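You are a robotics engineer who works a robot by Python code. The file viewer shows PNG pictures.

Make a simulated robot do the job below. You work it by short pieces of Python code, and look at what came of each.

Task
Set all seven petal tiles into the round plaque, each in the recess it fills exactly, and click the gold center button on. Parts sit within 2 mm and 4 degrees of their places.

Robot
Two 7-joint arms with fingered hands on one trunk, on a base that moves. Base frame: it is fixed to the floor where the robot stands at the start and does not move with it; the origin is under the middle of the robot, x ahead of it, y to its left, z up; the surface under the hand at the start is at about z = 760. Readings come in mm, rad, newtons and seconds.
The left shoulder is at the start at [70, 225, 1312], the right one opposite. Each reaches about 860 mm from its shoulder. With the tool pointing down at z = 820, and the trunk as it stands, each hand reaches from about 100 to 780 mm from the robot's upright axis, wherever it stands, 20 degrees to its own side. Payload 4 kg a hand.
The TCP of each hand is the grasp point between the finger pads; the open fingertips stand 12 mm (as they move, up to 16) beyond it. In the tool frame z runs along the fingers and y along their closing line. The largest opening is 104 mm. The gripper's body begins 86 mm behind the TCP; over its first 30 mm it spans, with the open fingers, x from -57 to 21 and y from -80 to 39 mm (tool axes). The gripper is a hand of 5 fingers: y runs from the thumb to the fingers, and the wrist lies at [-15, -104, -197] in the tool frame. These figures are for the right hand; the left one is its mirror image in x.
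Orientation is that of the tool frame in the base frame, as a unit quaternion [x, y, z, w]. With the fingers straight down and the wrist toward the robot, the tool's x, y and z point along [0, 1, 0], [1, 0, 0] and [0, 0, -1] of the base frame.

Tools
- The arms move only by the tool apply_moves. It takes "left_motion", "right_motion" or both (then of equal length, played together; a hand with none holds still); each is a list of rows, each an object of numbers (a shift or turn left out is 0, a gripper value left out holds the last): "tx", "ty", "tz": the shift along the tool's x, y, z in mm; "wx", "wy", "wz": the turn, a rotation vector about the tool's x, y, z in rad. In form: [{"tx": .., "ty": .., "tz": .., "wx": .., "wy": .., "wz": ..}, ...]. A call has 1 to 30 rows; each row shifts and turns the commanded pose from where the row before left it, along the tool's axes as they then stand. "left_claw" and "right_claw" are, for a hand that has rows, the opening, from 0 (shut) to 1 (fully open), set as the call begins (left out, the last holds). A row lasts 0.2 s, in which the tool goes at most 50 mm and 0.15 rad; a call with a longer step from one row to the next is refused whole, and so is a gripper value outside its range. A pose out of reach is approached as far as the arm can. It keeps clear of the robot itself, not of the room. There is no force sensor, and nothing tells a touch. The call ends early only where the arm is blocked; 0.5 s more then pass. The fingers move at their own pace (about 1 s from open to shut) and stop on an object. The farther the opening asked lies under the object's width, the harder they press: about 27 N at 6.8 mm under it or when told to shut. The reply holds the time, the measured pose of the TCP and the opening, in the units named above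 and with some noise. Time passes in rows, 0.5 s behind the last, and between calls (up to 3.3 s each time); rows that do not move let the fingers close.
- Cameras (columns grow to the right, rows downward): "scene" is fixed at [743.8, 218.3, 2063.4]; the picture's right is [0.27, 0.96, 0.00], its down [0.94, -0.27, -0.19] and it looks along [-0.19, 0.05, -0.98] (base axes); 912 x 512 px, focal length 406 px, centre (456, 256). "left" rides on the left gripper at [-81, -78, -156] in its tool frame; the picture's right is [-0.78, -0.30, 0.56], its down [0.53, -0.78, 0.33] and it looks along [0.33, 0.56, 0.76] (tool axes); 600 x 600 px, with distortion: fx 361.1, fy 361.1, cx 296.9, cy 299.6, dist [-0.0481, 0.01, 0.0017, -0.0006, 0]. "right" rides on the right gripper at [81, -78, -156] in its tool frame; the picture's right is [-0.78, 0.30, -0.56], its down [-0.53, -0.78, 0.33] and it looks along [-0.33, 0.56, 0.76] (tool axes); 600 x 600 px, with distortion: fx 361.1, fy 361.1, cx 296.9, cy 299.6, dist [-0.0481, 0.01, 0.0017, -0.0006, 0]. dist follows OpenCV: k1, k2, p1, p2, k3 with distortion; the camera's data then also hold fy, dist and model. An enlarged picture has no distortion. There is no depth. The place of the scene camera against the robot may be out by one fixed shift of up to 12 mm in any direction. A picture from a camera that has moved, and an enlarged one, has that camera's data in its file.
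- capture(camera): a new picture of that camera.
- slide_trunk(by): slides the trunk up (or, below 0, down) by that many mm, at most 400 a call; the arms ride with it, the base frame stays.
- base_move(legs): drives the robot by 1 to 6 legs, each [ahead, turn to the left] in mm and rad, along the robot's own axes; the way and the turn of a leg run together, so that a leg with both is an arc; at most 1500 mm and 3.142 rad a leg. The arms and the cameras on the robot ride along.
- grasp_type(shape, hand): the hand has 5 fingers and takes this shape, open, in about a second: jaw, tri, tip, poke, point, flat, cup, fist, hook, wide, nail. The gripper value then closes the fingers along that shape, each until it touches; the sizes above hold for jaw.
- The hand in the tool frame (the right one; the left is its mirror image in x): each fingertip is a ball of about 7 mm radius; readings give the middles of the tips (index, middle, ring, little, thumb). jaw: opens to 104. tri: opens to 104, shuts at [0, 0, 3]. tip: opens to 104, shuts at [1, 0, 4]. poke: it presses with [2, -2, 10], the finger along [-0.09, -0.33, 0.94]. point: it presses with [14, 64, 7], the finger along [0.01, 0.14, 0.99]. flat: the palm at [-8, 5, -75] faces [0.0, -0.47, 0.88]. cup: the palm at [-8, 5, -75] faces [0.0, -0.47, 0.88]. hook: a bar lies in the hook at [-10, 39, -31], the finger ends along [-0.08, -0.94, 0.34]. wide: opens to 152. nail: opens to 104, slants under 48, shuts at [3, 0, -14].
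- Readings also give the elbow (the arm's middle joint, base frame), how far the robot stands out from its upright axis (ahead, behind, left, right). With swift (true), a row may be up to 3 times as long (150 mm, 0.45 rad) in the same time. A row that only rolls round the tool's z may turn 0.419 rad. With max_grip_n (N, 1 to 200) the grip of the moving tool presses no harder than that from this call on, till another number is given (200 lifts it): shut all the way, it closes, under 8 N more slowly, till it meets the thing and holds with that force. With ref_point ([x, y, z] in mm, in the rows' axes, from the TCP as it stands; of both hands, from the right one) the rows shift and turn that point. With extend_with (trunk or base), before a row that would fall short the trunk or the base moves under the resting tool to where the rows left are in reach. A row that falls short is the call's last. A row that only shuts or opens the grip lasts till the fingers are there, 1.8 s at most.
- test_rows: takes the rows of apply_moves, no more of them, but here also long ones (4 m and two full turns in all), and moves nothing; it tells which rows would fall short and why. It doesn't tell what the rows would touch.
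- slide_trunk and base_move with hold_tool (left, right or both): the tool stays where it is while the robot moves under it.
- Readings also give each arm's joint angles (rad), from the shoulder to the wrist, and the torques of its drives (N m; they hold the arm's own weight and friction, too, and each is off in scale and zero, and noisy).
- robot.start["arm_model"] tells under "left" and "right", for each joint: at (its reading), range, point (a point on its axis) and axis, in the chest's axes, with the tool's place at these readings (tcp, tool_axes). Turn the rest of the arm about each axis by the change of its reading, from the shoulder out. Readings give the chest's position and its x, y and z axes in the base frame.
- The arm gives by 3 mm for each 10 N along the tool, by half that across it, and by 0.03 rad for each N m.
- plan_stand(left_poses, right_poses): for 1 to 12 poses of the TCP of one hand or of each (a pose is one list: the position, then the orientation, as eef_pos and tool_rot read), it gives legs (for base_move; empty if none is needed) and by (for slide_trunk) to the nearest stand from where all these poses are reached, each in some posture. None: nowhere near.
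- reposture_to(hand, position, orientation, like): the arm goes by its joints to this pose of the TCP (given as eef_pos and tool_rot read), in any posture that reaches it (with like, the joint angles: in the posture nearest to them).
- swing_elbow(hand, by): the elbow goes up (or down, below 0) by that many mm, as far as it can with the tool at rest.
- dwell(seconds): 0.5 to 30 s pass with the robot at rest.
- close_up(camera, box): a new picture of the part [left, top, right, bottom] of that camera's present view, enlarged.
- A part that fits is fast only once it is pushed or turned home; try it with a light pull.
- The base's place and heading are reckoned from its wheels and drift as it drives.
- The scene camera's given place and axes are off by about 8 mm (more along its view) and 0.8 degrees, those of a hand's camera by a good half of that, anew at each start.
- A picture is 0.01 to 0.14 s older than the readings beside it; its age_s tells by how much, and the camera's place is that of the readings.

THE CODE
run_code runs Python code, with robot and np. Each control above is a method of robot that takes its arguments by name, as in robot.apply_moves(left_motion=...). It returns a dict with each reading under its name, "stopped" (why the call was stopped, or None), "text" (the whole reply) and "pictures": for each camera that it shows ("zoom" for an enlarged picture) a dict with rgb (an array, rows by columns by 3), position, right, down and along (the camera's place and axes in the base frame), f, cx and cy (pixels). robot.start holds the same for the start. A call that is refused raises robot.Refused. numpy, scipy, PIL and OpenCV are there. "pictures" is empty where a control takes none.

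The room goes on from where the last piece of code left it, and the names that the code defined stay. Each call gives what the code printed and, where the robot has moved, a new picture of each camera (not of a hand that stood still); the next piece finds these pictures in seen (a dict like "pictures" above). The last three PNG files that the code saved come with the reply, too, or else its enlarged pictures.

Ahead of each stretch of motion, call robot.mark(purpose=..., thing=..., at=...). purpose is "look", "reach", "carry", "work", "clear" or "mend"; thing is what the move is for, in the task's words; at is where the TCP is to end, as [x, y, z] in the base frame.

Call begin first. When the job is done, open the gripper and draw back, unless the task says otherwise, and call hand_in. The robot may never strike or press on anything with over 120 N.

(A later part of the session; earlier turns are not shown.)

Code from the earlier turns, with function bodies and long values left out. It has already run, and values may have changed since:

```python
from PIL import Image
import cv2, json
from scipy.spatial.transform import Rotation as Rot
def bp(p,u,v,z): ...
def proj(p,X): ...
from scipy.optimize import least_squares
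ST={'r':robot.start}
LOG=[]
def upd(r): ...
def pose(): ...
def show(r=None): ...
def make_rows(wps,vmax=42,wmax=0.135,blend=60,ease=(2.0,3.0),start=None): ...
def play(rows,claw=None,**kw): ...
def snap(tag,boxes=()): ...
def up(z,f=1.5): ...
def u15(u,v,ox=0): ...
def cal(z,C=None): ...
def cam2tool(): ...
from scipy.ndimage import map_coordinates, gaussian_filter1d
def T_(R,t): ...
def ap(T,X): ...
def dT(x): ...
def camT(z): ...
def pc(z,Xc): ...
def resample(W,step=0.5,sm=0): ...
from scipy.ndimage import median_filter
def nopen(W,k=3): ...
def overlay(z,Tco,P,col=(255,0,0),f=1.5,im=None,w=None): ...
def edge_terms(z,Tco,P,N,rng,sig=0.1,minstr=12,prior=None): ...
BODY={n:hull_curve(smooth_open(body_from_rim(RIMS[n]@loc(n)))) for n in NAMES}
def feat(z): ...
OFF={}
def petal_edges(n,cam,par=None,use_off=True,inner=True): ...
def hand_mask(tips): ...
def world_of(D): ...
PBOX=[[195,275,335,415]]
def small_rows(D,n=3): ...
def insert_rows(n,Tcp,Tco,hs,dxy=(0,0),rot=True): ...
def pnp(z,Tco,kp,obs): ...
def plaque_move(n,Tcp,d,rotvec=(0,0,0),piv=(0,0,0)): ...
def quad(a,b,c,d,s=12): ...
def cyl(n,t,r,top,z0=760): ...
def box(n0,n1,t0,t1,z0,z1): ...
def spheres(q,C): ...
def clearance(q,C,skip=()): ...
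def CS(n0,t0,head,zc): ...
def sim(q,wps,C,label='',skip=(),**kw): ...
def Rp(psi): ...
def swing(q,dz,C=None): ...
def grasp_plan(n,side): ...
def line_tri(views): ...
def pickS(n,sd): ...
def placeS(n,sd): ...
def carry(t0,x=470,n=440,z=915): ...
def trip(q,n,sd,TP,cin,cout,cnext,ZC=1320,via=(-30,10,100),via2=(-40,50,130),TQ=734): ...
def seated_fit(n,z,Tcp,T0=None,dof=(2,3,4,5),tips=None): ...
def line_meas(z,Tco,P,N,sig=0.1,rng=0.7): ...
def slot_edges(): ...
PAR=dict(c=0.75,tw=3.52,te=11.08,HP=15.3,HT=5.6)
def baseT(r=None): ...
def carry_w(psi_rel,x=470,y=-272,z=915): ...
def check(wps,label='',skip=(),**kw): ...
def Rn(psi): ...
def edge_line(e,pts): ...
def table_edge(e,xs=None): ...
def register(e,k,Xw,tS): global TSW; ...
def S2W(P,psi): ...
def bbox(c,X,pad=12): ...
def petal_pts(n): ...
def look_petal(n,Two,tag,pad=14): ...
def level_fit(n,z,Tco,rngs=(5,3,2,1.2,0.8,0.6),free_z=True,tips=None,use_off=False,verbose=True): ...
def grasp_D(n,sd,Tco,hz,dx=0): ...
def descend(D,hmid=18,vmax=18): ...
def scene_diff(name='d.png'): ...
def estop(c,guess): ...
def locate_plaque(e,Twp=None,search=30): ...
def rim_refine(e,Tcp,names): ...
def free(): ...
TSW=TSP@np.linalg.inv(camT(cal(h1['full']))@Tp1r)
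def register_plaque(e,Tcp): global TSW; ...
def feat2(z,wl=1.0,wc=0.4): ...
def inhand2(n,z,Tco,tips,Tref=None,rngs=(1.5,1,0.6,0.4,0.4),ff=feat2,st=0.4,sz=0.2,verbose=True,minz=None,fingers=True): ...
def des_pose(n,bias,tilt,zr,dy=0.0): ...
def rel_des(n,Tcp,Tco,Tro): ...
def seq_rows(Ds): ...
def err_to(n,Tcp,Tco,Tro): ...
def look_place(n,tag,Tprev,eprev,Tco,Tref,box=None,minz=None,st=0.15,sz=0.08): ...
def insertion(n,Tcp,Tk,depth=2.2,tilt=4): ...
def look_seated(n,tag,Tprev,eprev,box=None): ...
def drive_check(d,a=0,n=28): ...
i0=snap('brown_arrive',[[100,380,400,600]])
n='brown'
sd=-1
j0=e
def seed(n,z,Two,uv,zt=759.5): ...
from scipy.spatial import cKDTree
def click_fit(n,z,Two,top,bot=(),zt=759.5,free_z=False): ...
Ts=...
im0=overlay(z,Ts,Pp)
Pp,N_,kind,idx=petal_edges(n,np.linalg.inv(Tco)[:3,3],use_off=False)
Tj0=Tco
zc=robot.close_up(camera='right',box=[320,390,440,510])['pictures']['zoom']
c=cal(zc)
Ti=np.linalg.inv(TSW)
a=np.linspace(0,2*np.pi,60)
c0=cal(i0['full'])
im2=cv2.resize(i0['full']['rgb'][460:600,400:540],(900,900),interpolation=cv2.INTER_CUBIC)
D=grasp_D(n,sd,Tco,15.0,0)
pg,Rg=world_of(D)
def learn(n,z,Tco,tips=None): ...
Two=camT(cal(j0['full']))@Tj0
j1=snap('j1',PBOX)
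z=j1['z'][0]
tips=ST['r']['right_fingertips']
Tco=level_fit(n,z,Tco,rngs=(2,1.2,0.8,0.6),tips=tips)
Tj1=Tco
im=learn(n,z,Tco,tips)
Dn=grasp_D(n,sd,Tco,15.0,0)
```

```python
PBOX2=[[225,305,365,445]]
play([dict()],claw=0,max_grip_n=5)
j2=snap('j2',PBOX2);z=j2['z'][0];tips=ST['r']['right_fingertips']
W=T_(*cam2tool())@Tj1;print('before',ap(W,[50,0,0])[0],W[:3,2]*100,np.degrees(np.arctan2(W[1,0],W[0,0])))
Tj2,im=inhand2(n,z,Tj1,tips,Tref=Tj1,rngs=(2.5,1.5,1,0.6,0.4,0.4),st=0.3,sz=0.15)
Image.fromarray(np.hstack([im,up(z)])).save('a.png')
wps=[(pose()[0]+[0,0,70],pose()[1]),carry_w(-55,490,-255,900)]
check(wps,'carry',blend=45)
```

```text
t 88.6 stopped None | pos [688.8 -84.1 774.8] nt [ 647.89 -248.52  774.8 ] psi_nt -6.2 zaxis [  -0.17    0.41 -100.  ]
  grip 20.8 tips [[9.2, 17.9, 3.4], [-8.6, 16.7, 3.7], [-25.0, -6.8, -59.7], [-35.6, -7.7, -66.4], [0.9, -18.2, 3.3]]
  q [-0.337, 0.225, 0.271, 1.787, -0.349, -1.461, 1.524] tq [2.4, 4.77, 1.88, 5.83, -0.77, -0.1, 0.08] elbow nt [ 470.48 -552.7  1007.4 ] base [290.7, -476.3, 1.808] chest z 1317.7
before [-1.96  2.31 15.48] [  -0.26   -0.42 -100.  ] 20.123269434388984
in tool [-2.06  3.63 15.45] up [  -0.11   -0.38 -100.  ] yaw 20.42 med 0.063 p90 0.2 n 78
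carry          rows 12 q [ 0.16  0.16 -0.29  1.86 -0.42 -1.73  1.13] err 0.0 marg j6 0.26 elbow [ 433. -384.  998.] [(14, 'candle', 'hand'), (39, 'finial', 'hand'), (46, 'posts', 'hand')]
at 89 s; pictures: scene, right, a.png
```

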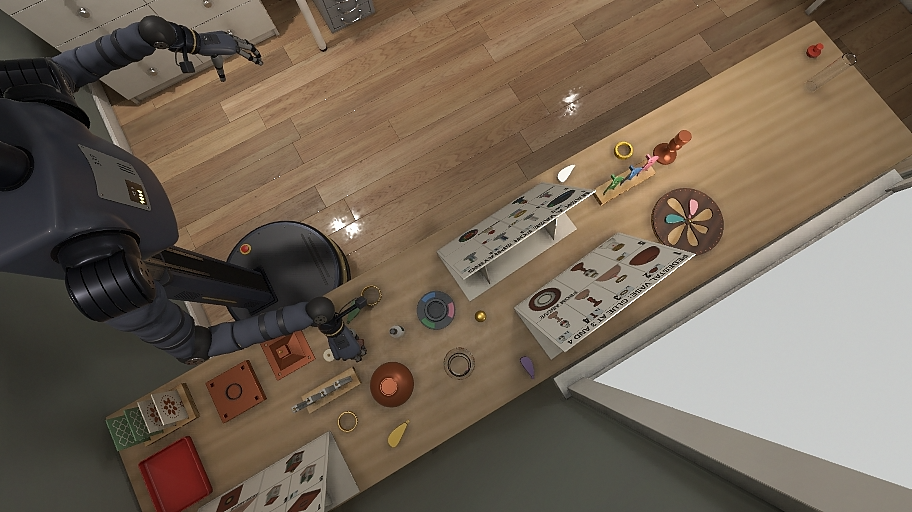

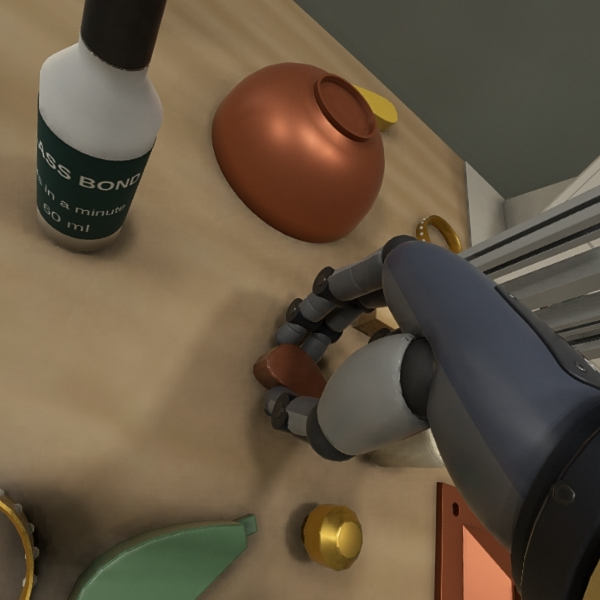

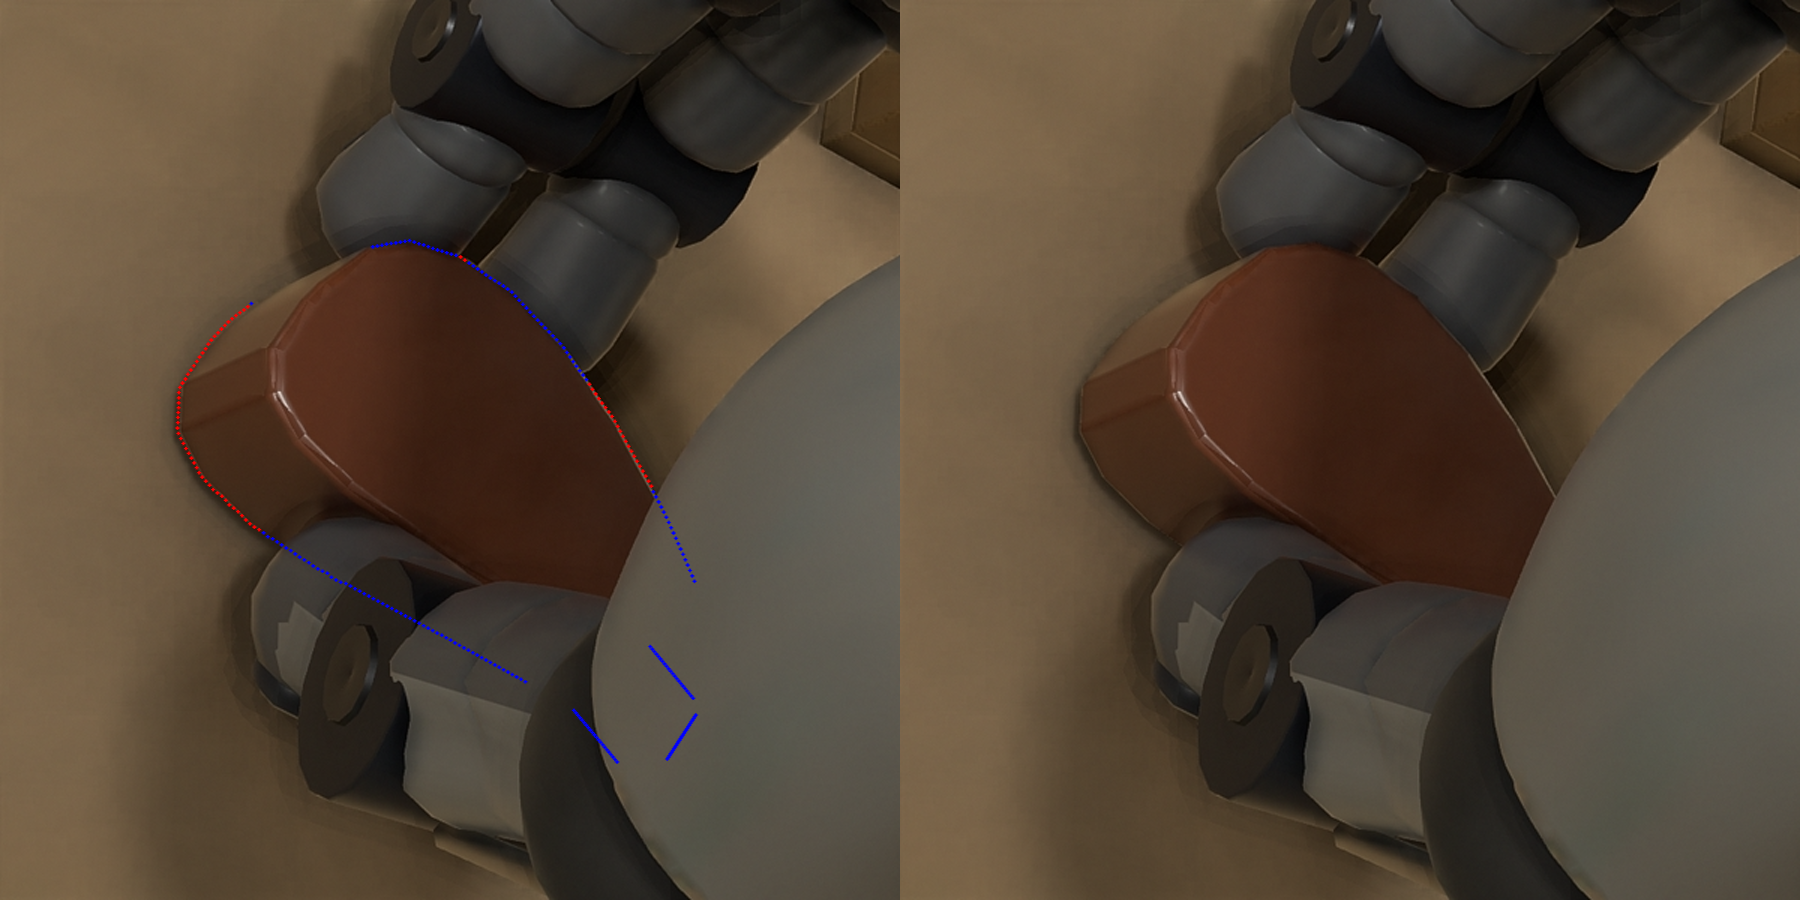

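```python
def inhand2(n,z,Tco,tips,Tref=None,rngs=(1.5,1,0.6,0.4,0.4),ff=None,st=0.4,sz=0.2,verbose=True,minz=None,fingers=None,inner=None):
    o=IH.get(n,{});ff=ff or o.get('ff',feat2);fingers=o.get('fingers',True) if fingers is None else fingers;inner=o.get('inner',False) if inner is None else inner
    hm=hand_mask(tips);Ttc=T_(*cam2tool());Tref=Tco if Tref is None else Tref
    piv=ap(np.linalg.inv(Ttc@Tref),[0,0,3])[0];Tp=T_(np.eye(3),piv);Ti=T_(np.eye(3),-piv);zf=ff(z)
    for j,rng in enumerate(rngs):
        P,N,kind,idx=petal_edges(n,np.linalg.inv(Tco)[:3,3],inner=inner and rng<0.7)
        q,nn,ok,off,ci,co=edge_terms(zf,Tco,P,N,rng,prior=rng)
        Xc=ap(Tco,P);ok&=hm(Xc[:,:2]/Xc[:,2:],fingers)
        if minz is not None: ok&=P[:,2]>minz
        wt=np.where(kind==3,0.5,1.)[ok]
        def f(x):
            T=Tco@Tp@dT(x)@Ti;Xc=ap(T,P[ok]);r=((Xc[:,:2]/Xc[:,2:]-q[ok])*nn[ok]).sum(1)*Xc[:,2]
            c=0.1 if rng<0.7 else 0.3
            r=wt*np.sign(r)*np.sqrt(2*c*c*(np.sqrt(1+(r/c)**2)-1))
            X=np.linalg.inv(Tref@Tp)@T@Tp;w=Rot.from_matrix(X[:3,:3]).as_rotvec()
            return np.r_[r/0.25,np.degrees(w[:2])/st,X[2,3]/sz]
        s=least_squares(f,np.zeros(6));Tco=Tco@Tp@dT(s.x)@Ti
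    if verbose:
        W=Ttc@Tco;rr=np.abs(s.fun[:-3])*0.25;print('in tool',ap(W,[50,0,0])[0],'tab',ap(W,[11,0,0])[0],'up',W[:3,2]*100,'yaw',np.degrees(np.arctan2(W[1,0],W[0,0])).round(2),'med',np.median(rr).round(3),'p90',np.percentile(rr,90).round(3),'n',ok.sum())
    return Tco,overlay(z,Tco,P,w=ok)
IH={}
ims=[]
for ff_,inn in ((feat2,False),(feat2,True),(feat,False),(feat,True)):
    T,im=inhand2(n,z,Tj1,tips,Tref=Tj1,rngs=(2.5,1.5,1,0.6,0.4,0.4),st=0.15,sz=0.08,fingers=False,inner=inn,ff=ff_);ims.append(im)
Tj2=T
print('self check on j1');inhand2(n,j1['z'][0],Tj1,j1['r']['right_fingertips'],Tref=Tj1,st=0.15,sz=0.08,fingers=False,inner=True,ff=feat)
Image.fromarray(np.hstack([ims[0],ims[3]])).save('a.png')
```

```text
in tool [-2.21  3.6  15.47] tab [-38.73 -10.07  15.61] up [  -0.23   -0.39 -100.  ] yaw 20.52 med 0.058 p90 0.153 n 126
in tool [-2.25  3.59 15.47] tab [-38.78 -10.07  15.61] up [  -0.25   -0.38 -100.  ] yaw 20.51 med 0.05 p90 0.152 n 140
in tool [-2.49  3.51 15.48] tab [-38.62 -11.19  15.62] up [  -0.23   -0.37 -100.  ] yaw 22.14 med 0.044 p90 0.138 n 127
in tool [-2.51  3.51 15.48] tab [-38.61 -11.24  15.63] up [  -0.29   -0.32 -100.  ] yaw 22.22 med 0.048 p90 0.114 n 156
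self check on j1
in tool [-1.96  2.31 15.48] tab [-38.58 -11.11  15.63] up [  -0.26   -0.42 -100.  ] yaw 20.12 med 0.0 p90 0.001 n 236
at 89 s; pictures: a.png
```

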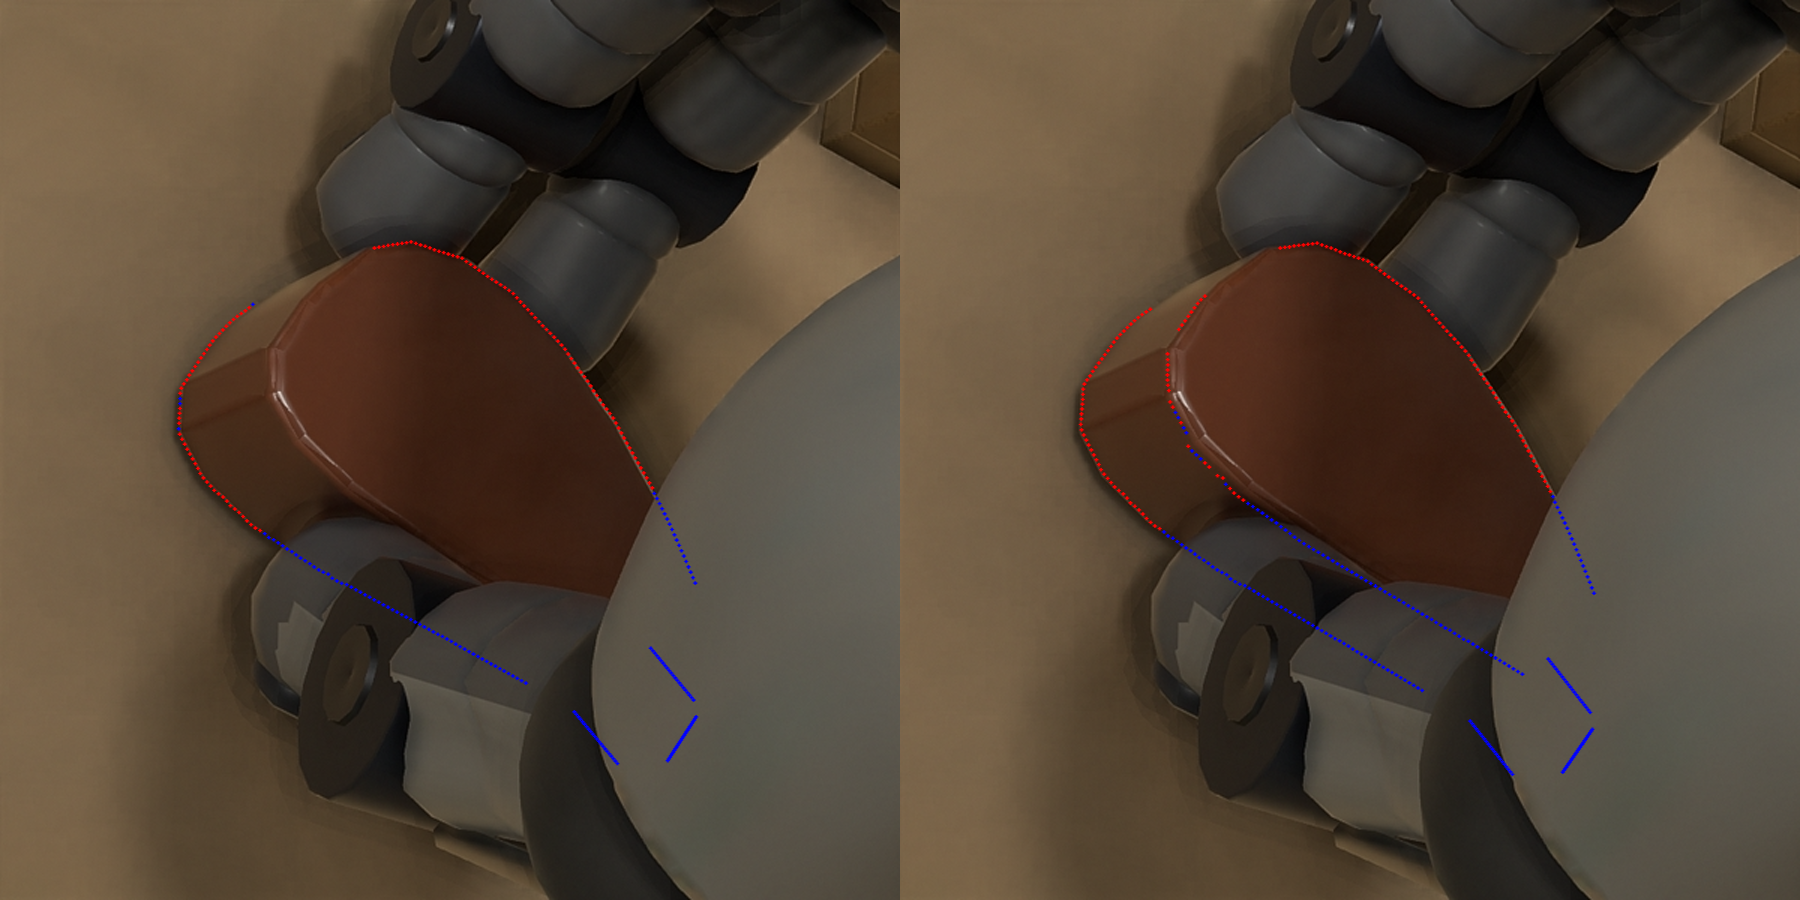

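```python
def rect_obj(z,Tco,x0,x1,y0,y1,z0,res=0.06):
    X,Y=np.meshgrid(np.arange(x0,x1,res),np.arange(y1,y0,-res));uv=pc(z,ap(Tco,np.c_[X.ravel(),Y.ravel(),np.full(X.size,z0)])).astype(np.float32)
    return cv2.remap(z['rgb'],uv[:,0].reshape(X.shape),uv[:,1].reshape(X.shape),cv2.INTER_CUBIC)
def hp(im,s1=1.2,s2=8,g=14):
    L=np.log(im.astype(np.float32)+10);return np.uint8(np.clip(128+g*40*(cv2.GaussianBlur(L,(0,0),s1)-cv2.GaussianBlur(L,(0,0),s2)),0,255))
TA,_=inhand2(n,z,Tj1,tips,Tref=Tj1,rngs=(2.5,1.5,1,0.6,0.4,0.4),st=0.15,sz=0.08,fingers=False,inner=True,ff=feat2)
a=rect_obj(j1['z'][0],Tj1,24,70,-14,20,15.1,0.055);b=rect_obj(z,Tj2,24,70,-14,20,15.1,0.055);c=rect_obj(z,TA,24,70,-14,20,15.1,0.055)
def mix(a,b):
    A=hp(a).mean(2);B_=hp(b).mean(2);return np.uint8(np.stack([A,B_,B_],2))
Image.fromarray(np.vstack([np.hstack([hp(a),hp(b)]),np.hstack([mix(a,c),mix(a,b)])])).save('a.png')
```

```text
in tool [-2.25  3.59 15.47] tab [-38.78 -10.07  15.61] up [  -0.25   -0.38 -100.  ] yaw 20.51 med 0.05 p90 0.152 n 140
at 89 s; pictures: a.png
```

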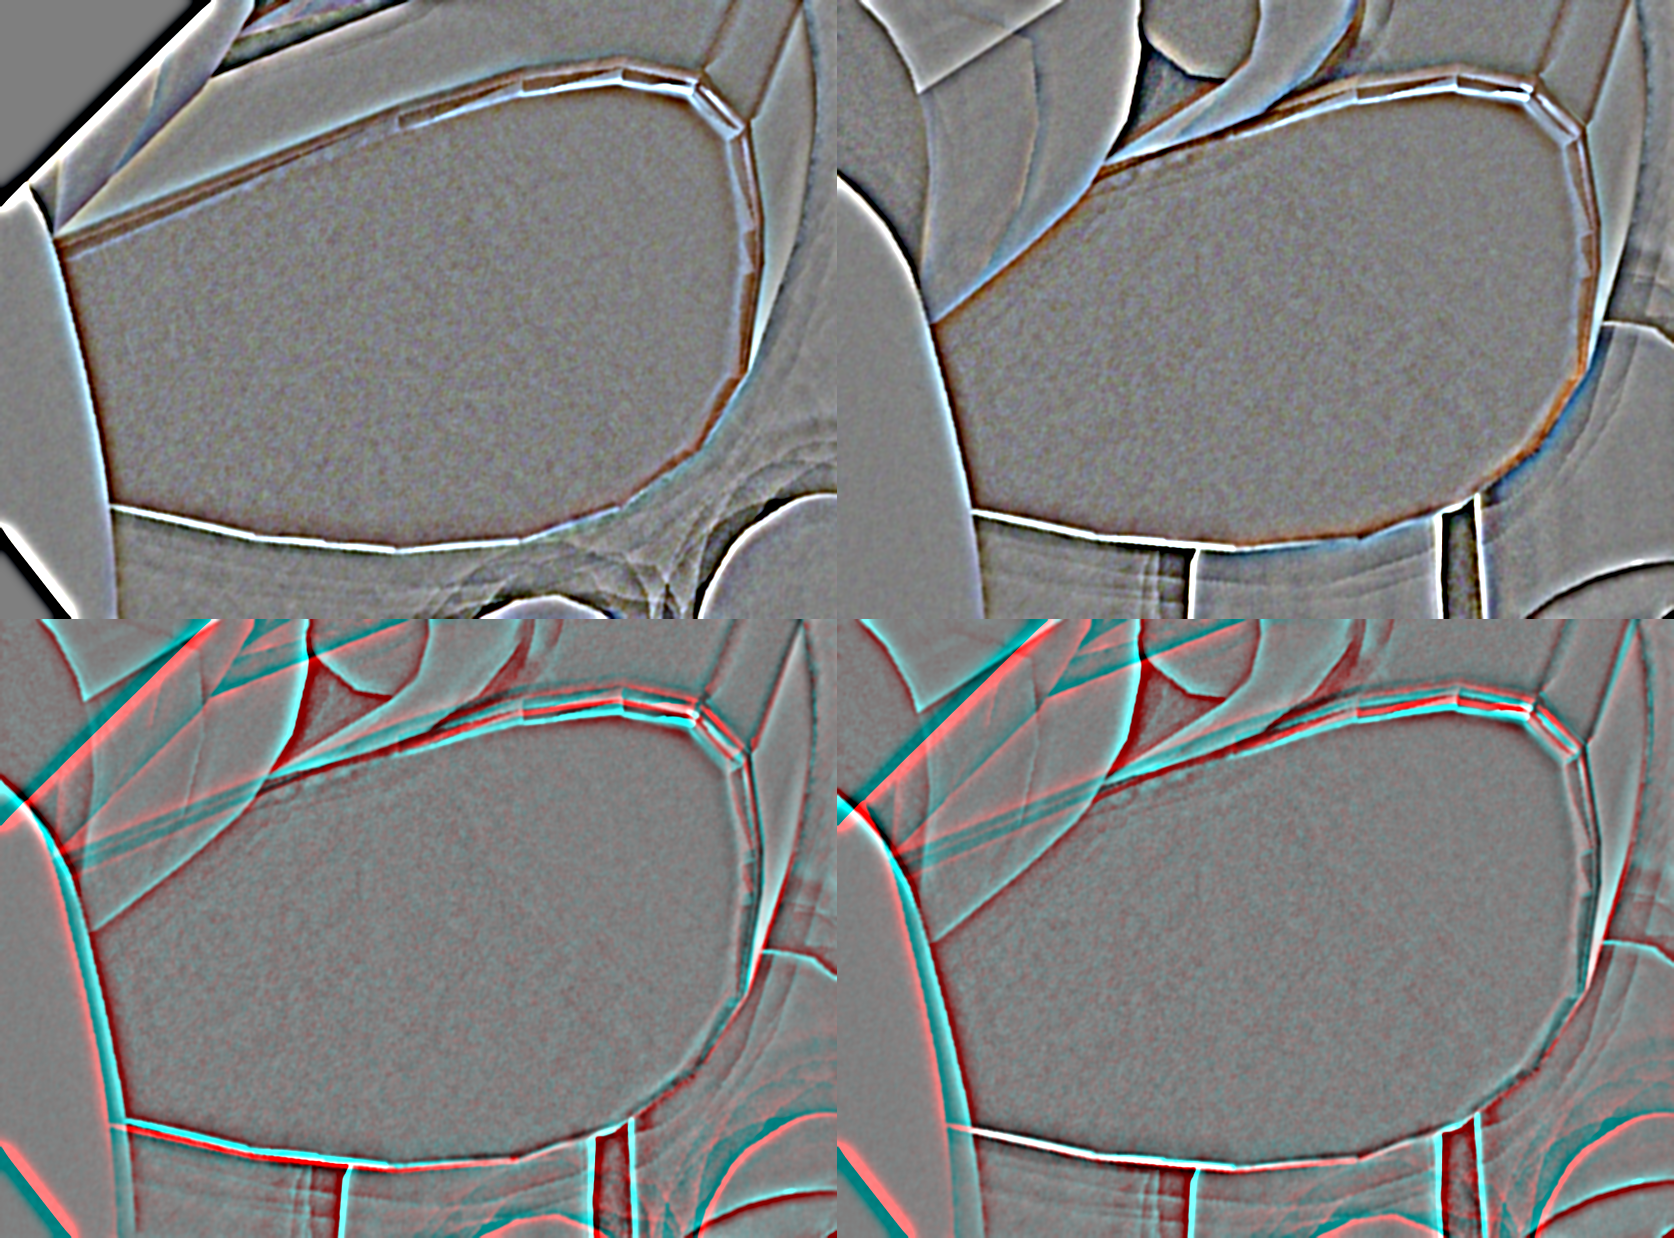

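```python
from scipy.ndimage import distance_transform_edt
from scipy.optimize import minimize
def sdf(n):
    B=BODY[n];Bp=B-PAR['c']*nopen(B);res=0.05;x0,y0=15,-35
    m=np.zeros((1400,1500),np.uint8);cv2.fillPoly(m,[np.int32((Bp-[x0,y0])/res*16)],1,shift=4)
    d=(distance_transform_edt(m==0)-distance_transform_edt(m==1))*res
    return lambda X:map_coordinates(d,[(X[...,1]-y0)/res,(X[...,0]-x0)/res],order=1,mode='nearest')
def gmag(z,s=0.9,blur=0.0):
    L=np.log(z['rgb'].astype(np.float32)+10);L=cv2.GaussianBlur(L,(0,0),s)
    gx=cv2.Sobel(L,cv2.CV_32F,1,0)/8;gy=cv2.Sobel(L,cv2.CV_32F,0,1)/8
    g=np.sqrt((gx.mean(2)**2+gy.mean(2)**2)+0.5*((gx[...,0]-gx[...,2])**2+(gy[...,0]-gy[...,2])**2));g=g*g/(g*g+0.02**2)
    return cv2.GaussianBlur(g,(0,0),blur) if blur else g
def make_ref(n,z,Tco,tips):
    sd_=sdf(n);H,W=z['rgb'].shape[:2];u,v=np.meshgrid(np.arange(2,W-2,1.5),np.arange(2,H-2,1.5));u=u.ravel();v=v.ravel()
    q=np.c_[(u-z['cx'])/z['f'],(v-z['cy'])/z['f'],0*u+1];Ti=np.linalg.inv(Tco);o=Ti[:3,3];d=q@Ti[:3,:3].T
    zs=np.linspace(PAR['HP']-0.2,0.1,76);X=o+((zs[None]-o[2])/d[:,2:3])[...,None]*d[:,None];s=sd_(X)
    hit=s<0;i=np.where(hit.any(1),hit.argmax(1),s.argmin(1));k=np.arange(len(i));X=X[k,i];s=s[k,i]
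    ok=(s<0.45)&(s>-1.8)&(X[:,0]>24)&hand_mask(tips)(q[:,:2],False)
    return dict(z=z,X=X[ok],uv=np.c_[u,v][ok],s=s[ok],T=Tco)
def dense(ref,z,Tco,tips,Tref=None,st=2.0,sz=1.0,minz=None,verbose=True,blurs=(3,1.5,0.6)):
    Ttc=T_(*cam2tool());Tref=Tco if Tref is None else Tref;hm=hand_mask(tips)
    piv=ap(np.linalg.inv(Ttc@Tref),[0,0,3])[0];Tp=T_(np.eye(3),piv);Ti=T_(np.eye(3),-piv)
    for bl in blurs:
        A=map_coordinates(gmag(ref['z'],blur=bl),ref['uv'].T[::-1],order=1);Gm=gmag(z,blur=bl)
        Xc=ap(Tco,ref['X']);ok=hm(Xc[:,:2]/Xc[:,2:],False)
        if minz is not None: ok&=ref['X'][:,2]>minz
        X=ref['X'][ok];A=A[ok];A=(A-A.mean())/A.std()
        sc=np.array([.01,.01,.01,.2,.2,.2])
        def ncc(T): b=map_coordinates(Gm,pc(z,ap(T,X)).T[::-1],order=1,mode='nearest');return (A*(b-b.mean())).mean()/b.std()
        def f(x):
            T=Tco@Tp@dT(x*sc)@Ti;E=np.linalg.inv(Tref@Tp)@T@Tp;w=np.degrees(Rot.from_matrix(E[:3,:3]).as_rotvec())
            return -ncc(T)*100+0.5*((w[:2]**2).sum()/st**2+E[2,3]**2/sz**2)
        s=minimize(f,np.zeros(6),method='BFGS',options=dict(eps=0.02,gtol=0.02));Tco=Tco@Tp@dT(s.x*sc)@Ti
    if verbose:
        W=Ttc@Tco;print('dense: in tool',ap(W,[50,0,0])[0],'tab',ap(W,[11,0,0])[0],'up',W[:3,2]*100,'yaw',np.degrees(np.arctan2(W[1,0],W[0,0])).round(2),'ncc',round(ncc(Tco),3),len(X))
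    return Tco
REF={};REF[n]=make_ref(n,j1['z'][0],Tj1,j1['r']['right_fingertips'])
for st_,sz_ in ((0.1,0.05),(1,0.3),(2,0.3),(4,1)):
    Td=dense(REF[n],z,Tj2,tips,Tref=Tj1,st=st_,sz=sz_)
Td=dense(REF[n],z,TA,tips,Tref=Tj1,st=2,sz=0.3)
def cmp_img(ref,z,T,n=None):
    a=rect_obj(ref['z'],ref['T'],22,74,-22,24,15.1,0.06);b=rect_obj(z,T,22,74,-22,24,15.1,0.06);return np.hstack([hp(b),mix(a,b)])
Image.fromarray(cmp_img(REF[n],z,Td)).save('a.png')
```

```text
dense: in tool [-2.62  3.66 15.48] tab [-38.71 -11.11  15.64] up [  -0.28   -0.36 -100.  ] yaw 22.26 ncc 0.862 7619
dense: in tool [-2.47  3.37 15.54] tab [-38.61 -11.29  15.57] up [ -0.85   1.92 -99.98] yaw 22.08 ncc 0.903 7666
dense: in tool [-2.42  3.27 15.53] tab [-38.57 -11.36  15.5 ] up [ -0.95   2.5  -99.96] yaw 22.04 ncc 0.906 7685
dense: in tool [-2.28  3.06 15.23] tab [-38.41 -11.62  15.18] up [ -1.03   2.87 -99.95] yaw 22.1 ncc 0.909 7671
dense: in tool [-2.42  3.27 15.52] tab [-38.57 -11.36  15.5 ] up [ -0.95   2.51 -99.96] yaw 22.04 ncc 0.906 7685
at 89 s; pictures: a.png
```

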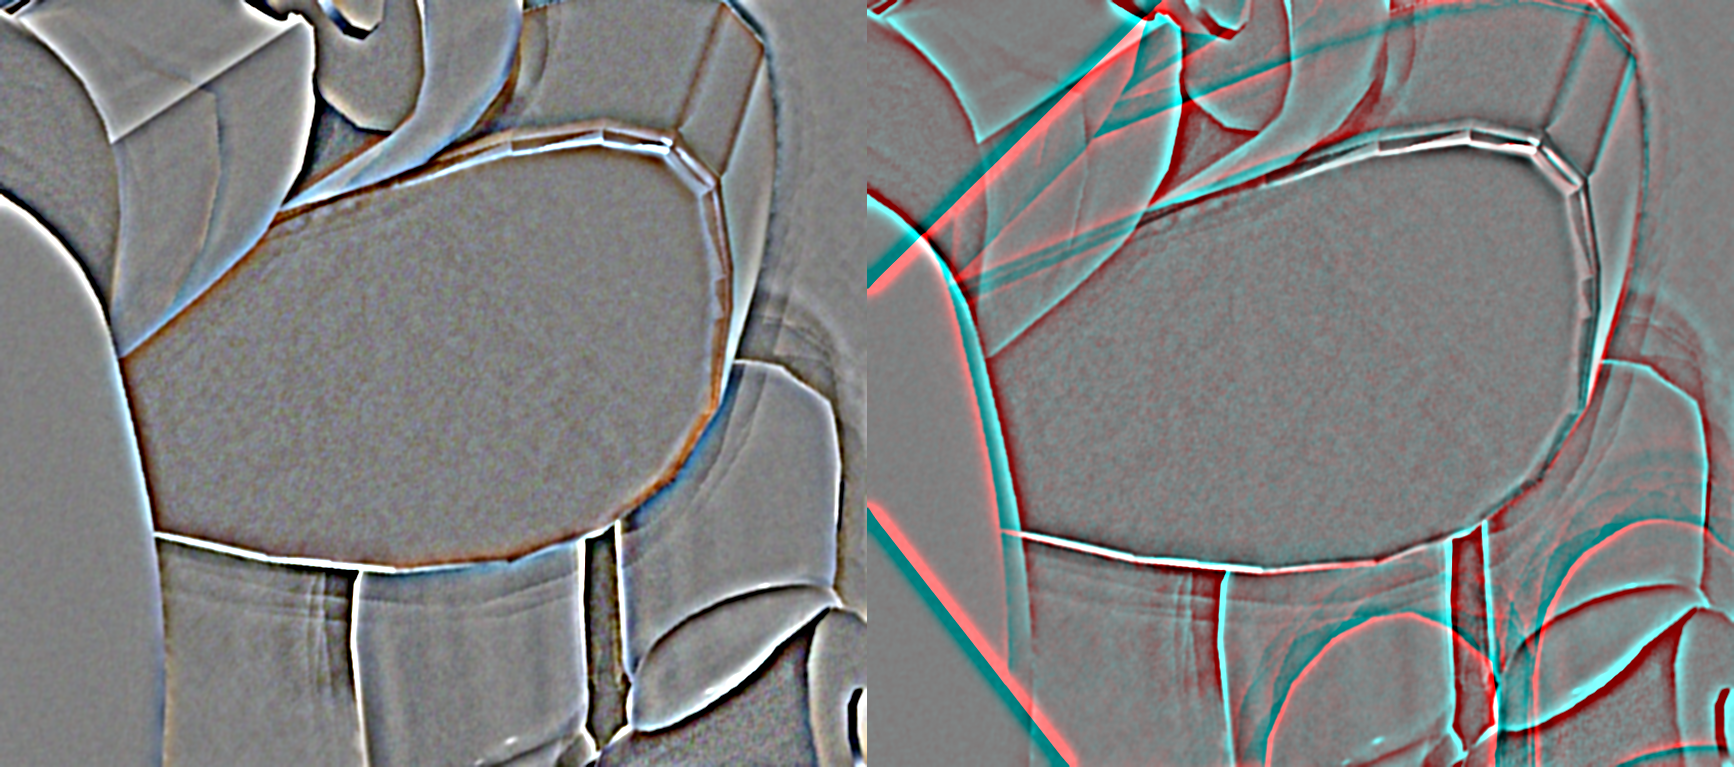

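```python
Tj2=Td
Pq,psq=placeS(n,sd);print(Pq,psq)
robot.mark(purpose='carry',thing='brown petal tile',at=[float(x) for x in S2W(Pq,psq)[0]])
wps=[(pose()[0]+[0,0,70],pose()[1]),carry_w(-60,490,-255,900)]
rows,ps=make_rows(wps,blend=45,ease=(2.5,3));play(rows)
j3=snap('j3',PBOX2);z=j3['z'][0];tips=ST['r']['right_fingertips']
Tj3=dense(REF[n],z,Tj2,tips,Tref=Tj2,st=2,sz=0.3)
Image.fromarray(cmp_img(REF[n],z,Tj3)).save('a.png')
q=np.array(ST['r']['right_joint angles'])
for t0 in (700,740,780,820):
    for via in ([700,1110,860],[720,1080,870]):
        sim(q,[(np.array(via,float),Rp(-50)),(Pq+[0,5,45],Rp(psq)),(Pq,Rp(psq))],CS(165,t0,90,1318),str((t0,via[1])),blend=[80,20])
```

```text
[876.18 903.25 786.  ] -44.79369570987029
t 91.4 stopped None | pos [423.   63.5 897.9] nt [425.78 -40.91 897.9 ] psi_nt 29.5 zaxis [   0.21   -0.53 -100.  ]
  grip 17.8 tips [[8.8, 16.2, 3.9], [-8.6, 16.7, 3.7], [-24.7, -4.7, -63.7], [-37.3, -6.3, -69.1], [0.9, -18.2, 3.3]]
  q [0.178, 0.12, -0.271, 1.817, -0.468, -1.763, 1.176] tq [9.88, 0.76, 0.29, 6.18, -0.66, 0.29, 0.06] elbow nt [ 429.27 -388.41  996.5 ] base [290.7, -476.3, 1.808] chest z 1317.3
dense: in tool [-2.15  3.31 15.51] tab [-38.54 -10.68  16.52] up [ -2.32  -1.19 -99.97] yaw 21.04 ncc 0.81 7409
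(700, 1110)    rows 21 q [-0.04  0.47  0.78  1.16 -0.29 -1.45  1.56] err 0.0 marg j6 0.06 elbow [ 553.  772. 1031.] [(85, 'sill', 'hand'), (87, 'stencils', 'fore'), (92, 'stick', 'fore')]
(700, 1080)    rows 20 q [-0.04  0.47  0.79  1.16 -0.29 -1.45  1.56] err 0.0 marg j6 0.04 elbow [ 553.  773. 1030.] [(85, 'sill', 'hand'), (86, 'stencils', 'fore'), (90, 'stick', 'hand')]
(740, 1110)    rows 21 q [-0.14  0.44  0.85  1.23 -0.25 -1.43  1.52] err 0.0 marg j6 0.04 elbow [ 545.  782. 1027.] [(84, 'stencils', 'fore'), (85, 'sill', 'hand'), (88, 'stick', 'fore')]
(740, 1080)    rows 20 q [-0.14  0.44  0.85  1.23 -0.25 -1.43  1.52] err 0.0 marg j6 0.02 elbow [ 545.  783. 1027.] [(84, 'stencils', 'fore'), (85, 'sill', 'hand'), (91, 'stick', 'fore')]
(780, 1110)    rows 21 q [-0.23  0.41  0.91  1.29 -0.21 -1.41  1.49] err 0.0 marg j6 0.02 elbow [ 537.  793. 1027.] [(84, 'stencils', 'fore'), (85, 'sill', 'hand'), (85, 'stick', 'fore')]
(780, 1080)    rows 20 q [-0.23  0.41  0.92  1.29 -0.21 -1.4   1.49] err 0.0 marg j6 0.02 elbow [ 537.  794. 1027.] [(84, 'stencils', 'fore'), (85, 'sill', 'hand'), (88, 'stick', 'fore')]
(820, 1110)    rows 21 q [-0.32  0.39  0.97  1.33 -0.16 -1.37  1.46] err 0.0 marg j6 0.02 elbow [ 530.  806. 1030.] [(84, 'stick', 'fore'), (85, 'sill', 'hand'), (85, 'stencils', 'fore')]
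(820, 1080)    rows 20 q [-0.32  0.38  0.98  1.33 -0.17 -1.37  1.46] err 0.0 marg j6 0.02 elbow [ 529.  807. 1030.] [(85, 'sill', 'hand'), (85, 'stencils', 'fore'), (88, 'stick', 'fore')]
at 91 s; pictures: scene, right, a.png
```

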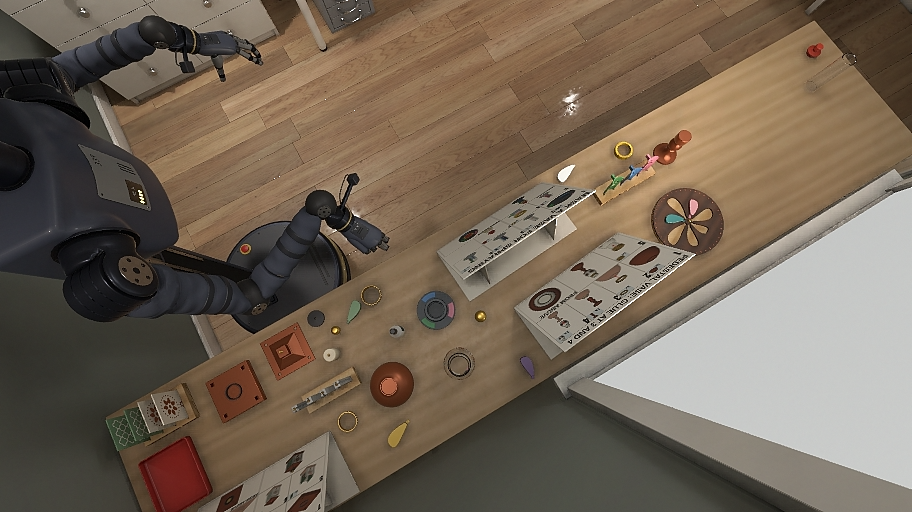

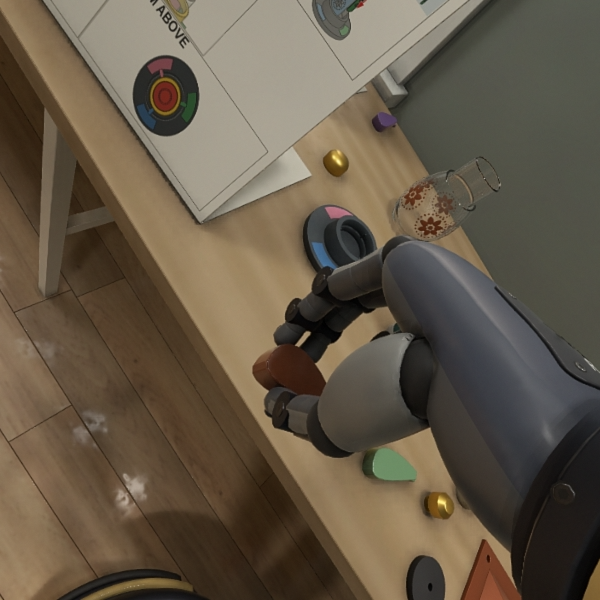

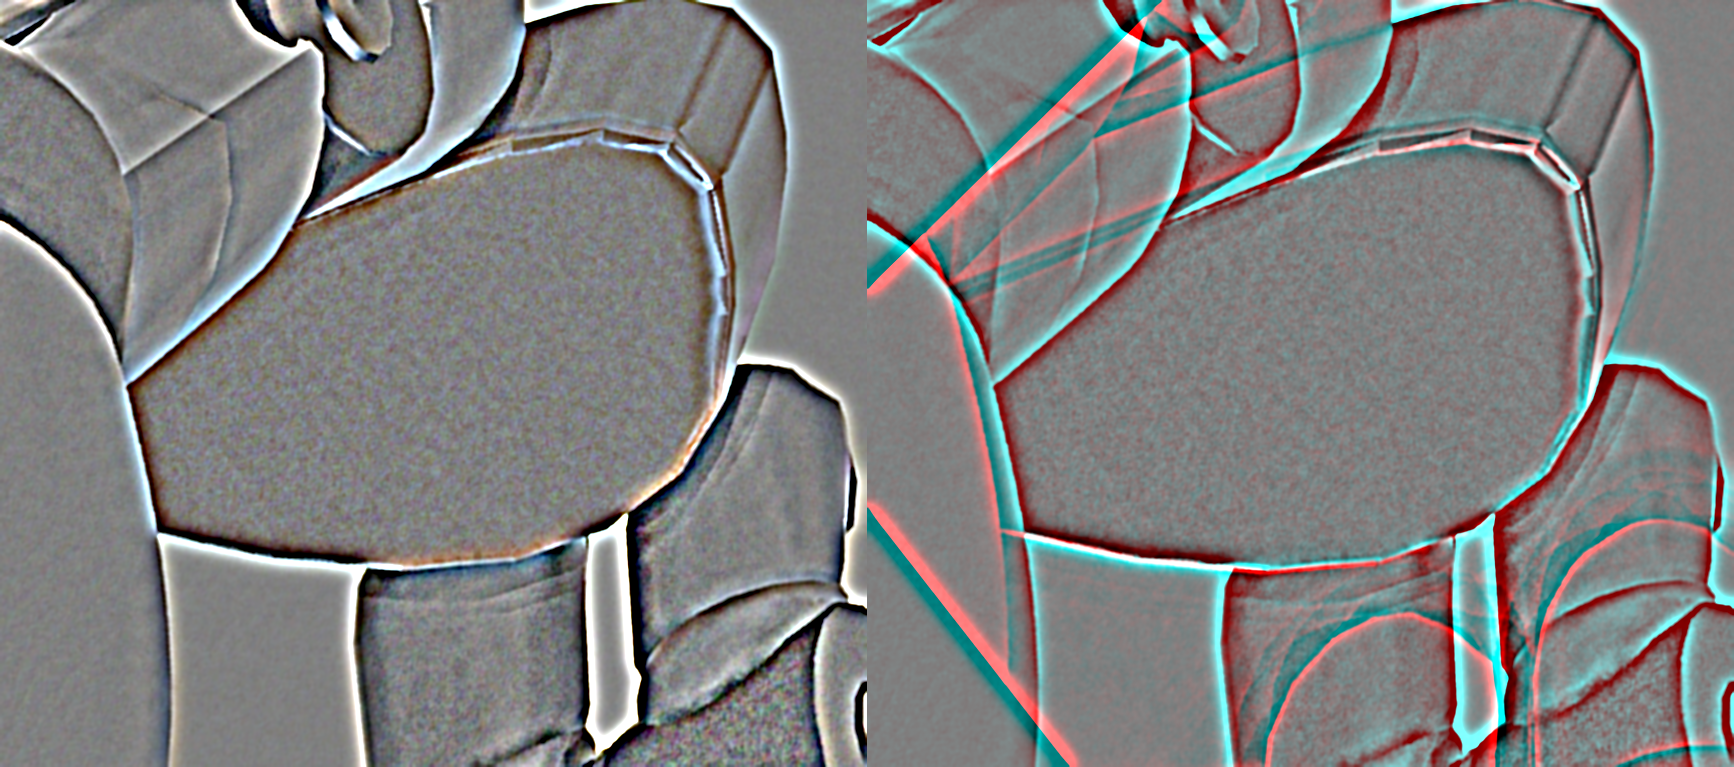

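```python
k=table_edge(j3);register(j3,k,bp(cal(j3['full']),200,222,762),110)
for a_ in (0.0,0.012,0.025): drive_check(1250,a_)
for psv in (-50,-25,-10):
    sim(q,[(np.array([700,1100,865.]),Rp(psv)),(Pq+[0,5,45],Rp(psq)),(Pq,Rp(psq))],CS(165,740,90,1318),str(psv),blend=[80,20])
for e_ in LOG:
    print(e_['tag'],e_['r']['t'],e_['r']['robot x, y, heading'],end=' | ')
```

```text
edge slope deg 0.75 dist -296.0 inliers 28 / 32
base in S [ 155. -522.] 89.25
[(78, 'board1', 'tips'), (108, 'stick', 'hand'), (108, 'yring', 'tips')] leg 58 end [171. 728.] 89.2
[(81, 'board1', 'tips'), (111, 'yring', 'tips'), (117, 'stick', 'hand')] leg 62 end [164. 728.] 89.9
[(84, 'board1', 'tips'), (114, 'yring', 'tips'), (126, 'stick', 'hand')] leg 66 end [156. 728.] 90.7
-50            rows 21 q [-0.14  0.44  0.85  1.23 -0.25 -1.43  1.52] err 0.0 marg j6 0.02 elbow [ 545.  782. 1027.] [(84, 'stencils', 'fore'), (85, 'sill', 'hand'), (88, 'stick', 'fore')]
-25            rows 18 q [-0.15  0.45  0.84  1.23 -0.23 -1.43  1.54] err 0.0 marg j6 0.18 elbow [ 548.  779. 1029.] [(85, 'sill', 'hand'), (85, 'stencils', 'fore'), (91, 'stick', 'fore')]
-10            rows 18 q [-0.16  0.46  0.82  1.23 -0.22 -1.44  1.55] err 0.0 marg j6 0.24 elbow [ 549.  777. 1030.] [(85, 'sill', 'hand'), (86, 'stencils', 'fore'), (94, 'stick', 'hand')]
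start 0.0 [1.1, 3.1, 0.002] | teal_hover 3.1 [1.1, 3.1, 0.002] | teal_down 4.6 [1.1, 3.1, 0.002] | teal_down2 5.2 [1.1, 3.1, 0.002] | teal_closed 6.7 [1.1, 3.1, 0.002] | teal_lifted 10.0 [1.1, 3.1, 0.002] | teal_lifted_b 10.0 [1.1, 3.1, 0.002] | teal_over 11.8 [1.1, 3.1, 0.002] | teal_over2 13.8 [1.1, 3.1, 0.002] | teal_arrived 23.1 [16.1, 701.1, 1.792] | plq_high 26.2 [16.1, 701.1, 1.792] | teal_low 28.8 [16.1, 701.1, 1.792] | teal_low2 29.5 [16.1, 701.1, 1.792] | teal_in 30.9 [16.1, 701.1, 1.792] | teal_in2 31.9 [16.1, 701.1, 1.792] | teal_open 33.4 [16.1, 701.1, 1.792] | teal_up 35.0 [16.1, 701.1, 1.792] | pink_arrive 46.7 [244.5, -383.0, 1.783] | pink_hover 48.9 [244.4, -382.9, 1.783] | pink_down 50.3 [244.4, -382.9, 1.783] | pink_closed 51.8 [244.4, -382.9, 1.783] | pink_lifted 53.1 [244.4, -382.9, 1.783] | pink_carry 54.4 [244.4, -382.9, 1.783] | pink_arrived 60.6 [15.2, 791.4, 1.762] | pink_hover_plq 65.2 [15.3, 791.3, 1.764] | pink_low 66.6 [15.3, 791.3, 1.764] | pink_in 68.0 [15.3, 791.3, 1.764] | pink_in2 68.8 [15.3, 791.3, 1.764] | pink_open 70.3 [15.3, 791.3, 1.764] | brown_arrive 83.0 [290.7, -476.4, 1.808] | j0 85.7 [290.7, -476.3, 1.808] | j1 87.1 [290.7, -476.3, 1.808] | j2 88.6 [290.7, -476.3, 1.808] | j3 91.4 [290.7, -476.3, 1.808] |
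at 91 s; pictures: none, as the robot has not moved
```

```python
B0=TSW@baseT()
r=upd(robot.base_move(legs=[[1215,0.025]]));show(r)
j4=snap('j4',PBOX2);z=j4['z'][0];tips=ST['r']['right_fingertips']
Tj4=dense(REF[n],z,Tj3,tips,Tref=Tj3,st=2,sz=0.3)
T=TSW@baseT();print('odo S',T[:2,3],np.degrees(np.arctan2(T[1,0],T[0,0])))
k=table_edge(j4)
Image.fromarray(up(j4['full'],1.6)).save('a.png')
```

```text
t 97.5 stopped None | pos [  88.7 1262.1  897.7] nt [ 391.92 1202.98  897.7 ] psi_nt 31.7 zaxis [   0.14   -0.71 -100.  ]
  grip 19.6 tips [[8.8, 16.2, 3.9], [-8.5, 15.6, 3.3], [-24.7, -4.7, -63.7], [-37.3, -6.3, -69.1], [0.9, -18.2, 3.3]]
  q [0.178, 0.12, -0.269, 1.819, -0.468, -1.761, 1.178] tq [10.08, -0.09, 0.33, 6.13, -0.74, 0.16, 0.08] elbow nt [409.57 855.24 997.3 ] base [-15.9, 722.2, 1.858] chest z 1316.7
dense: in tool [-2.58  3.28 15.54] tab [-38.77 -11.26  15.64] up [   0.11   -0.94 -100.  ] yaw 21.88 ncc 0.708 7382
odo S [154.89 715.32] 92.11395664866458
edge slope deg -1.59 dist -302.1 inliers 31 / 31
at 98 s; pictures: scene, right, left, a.png
```

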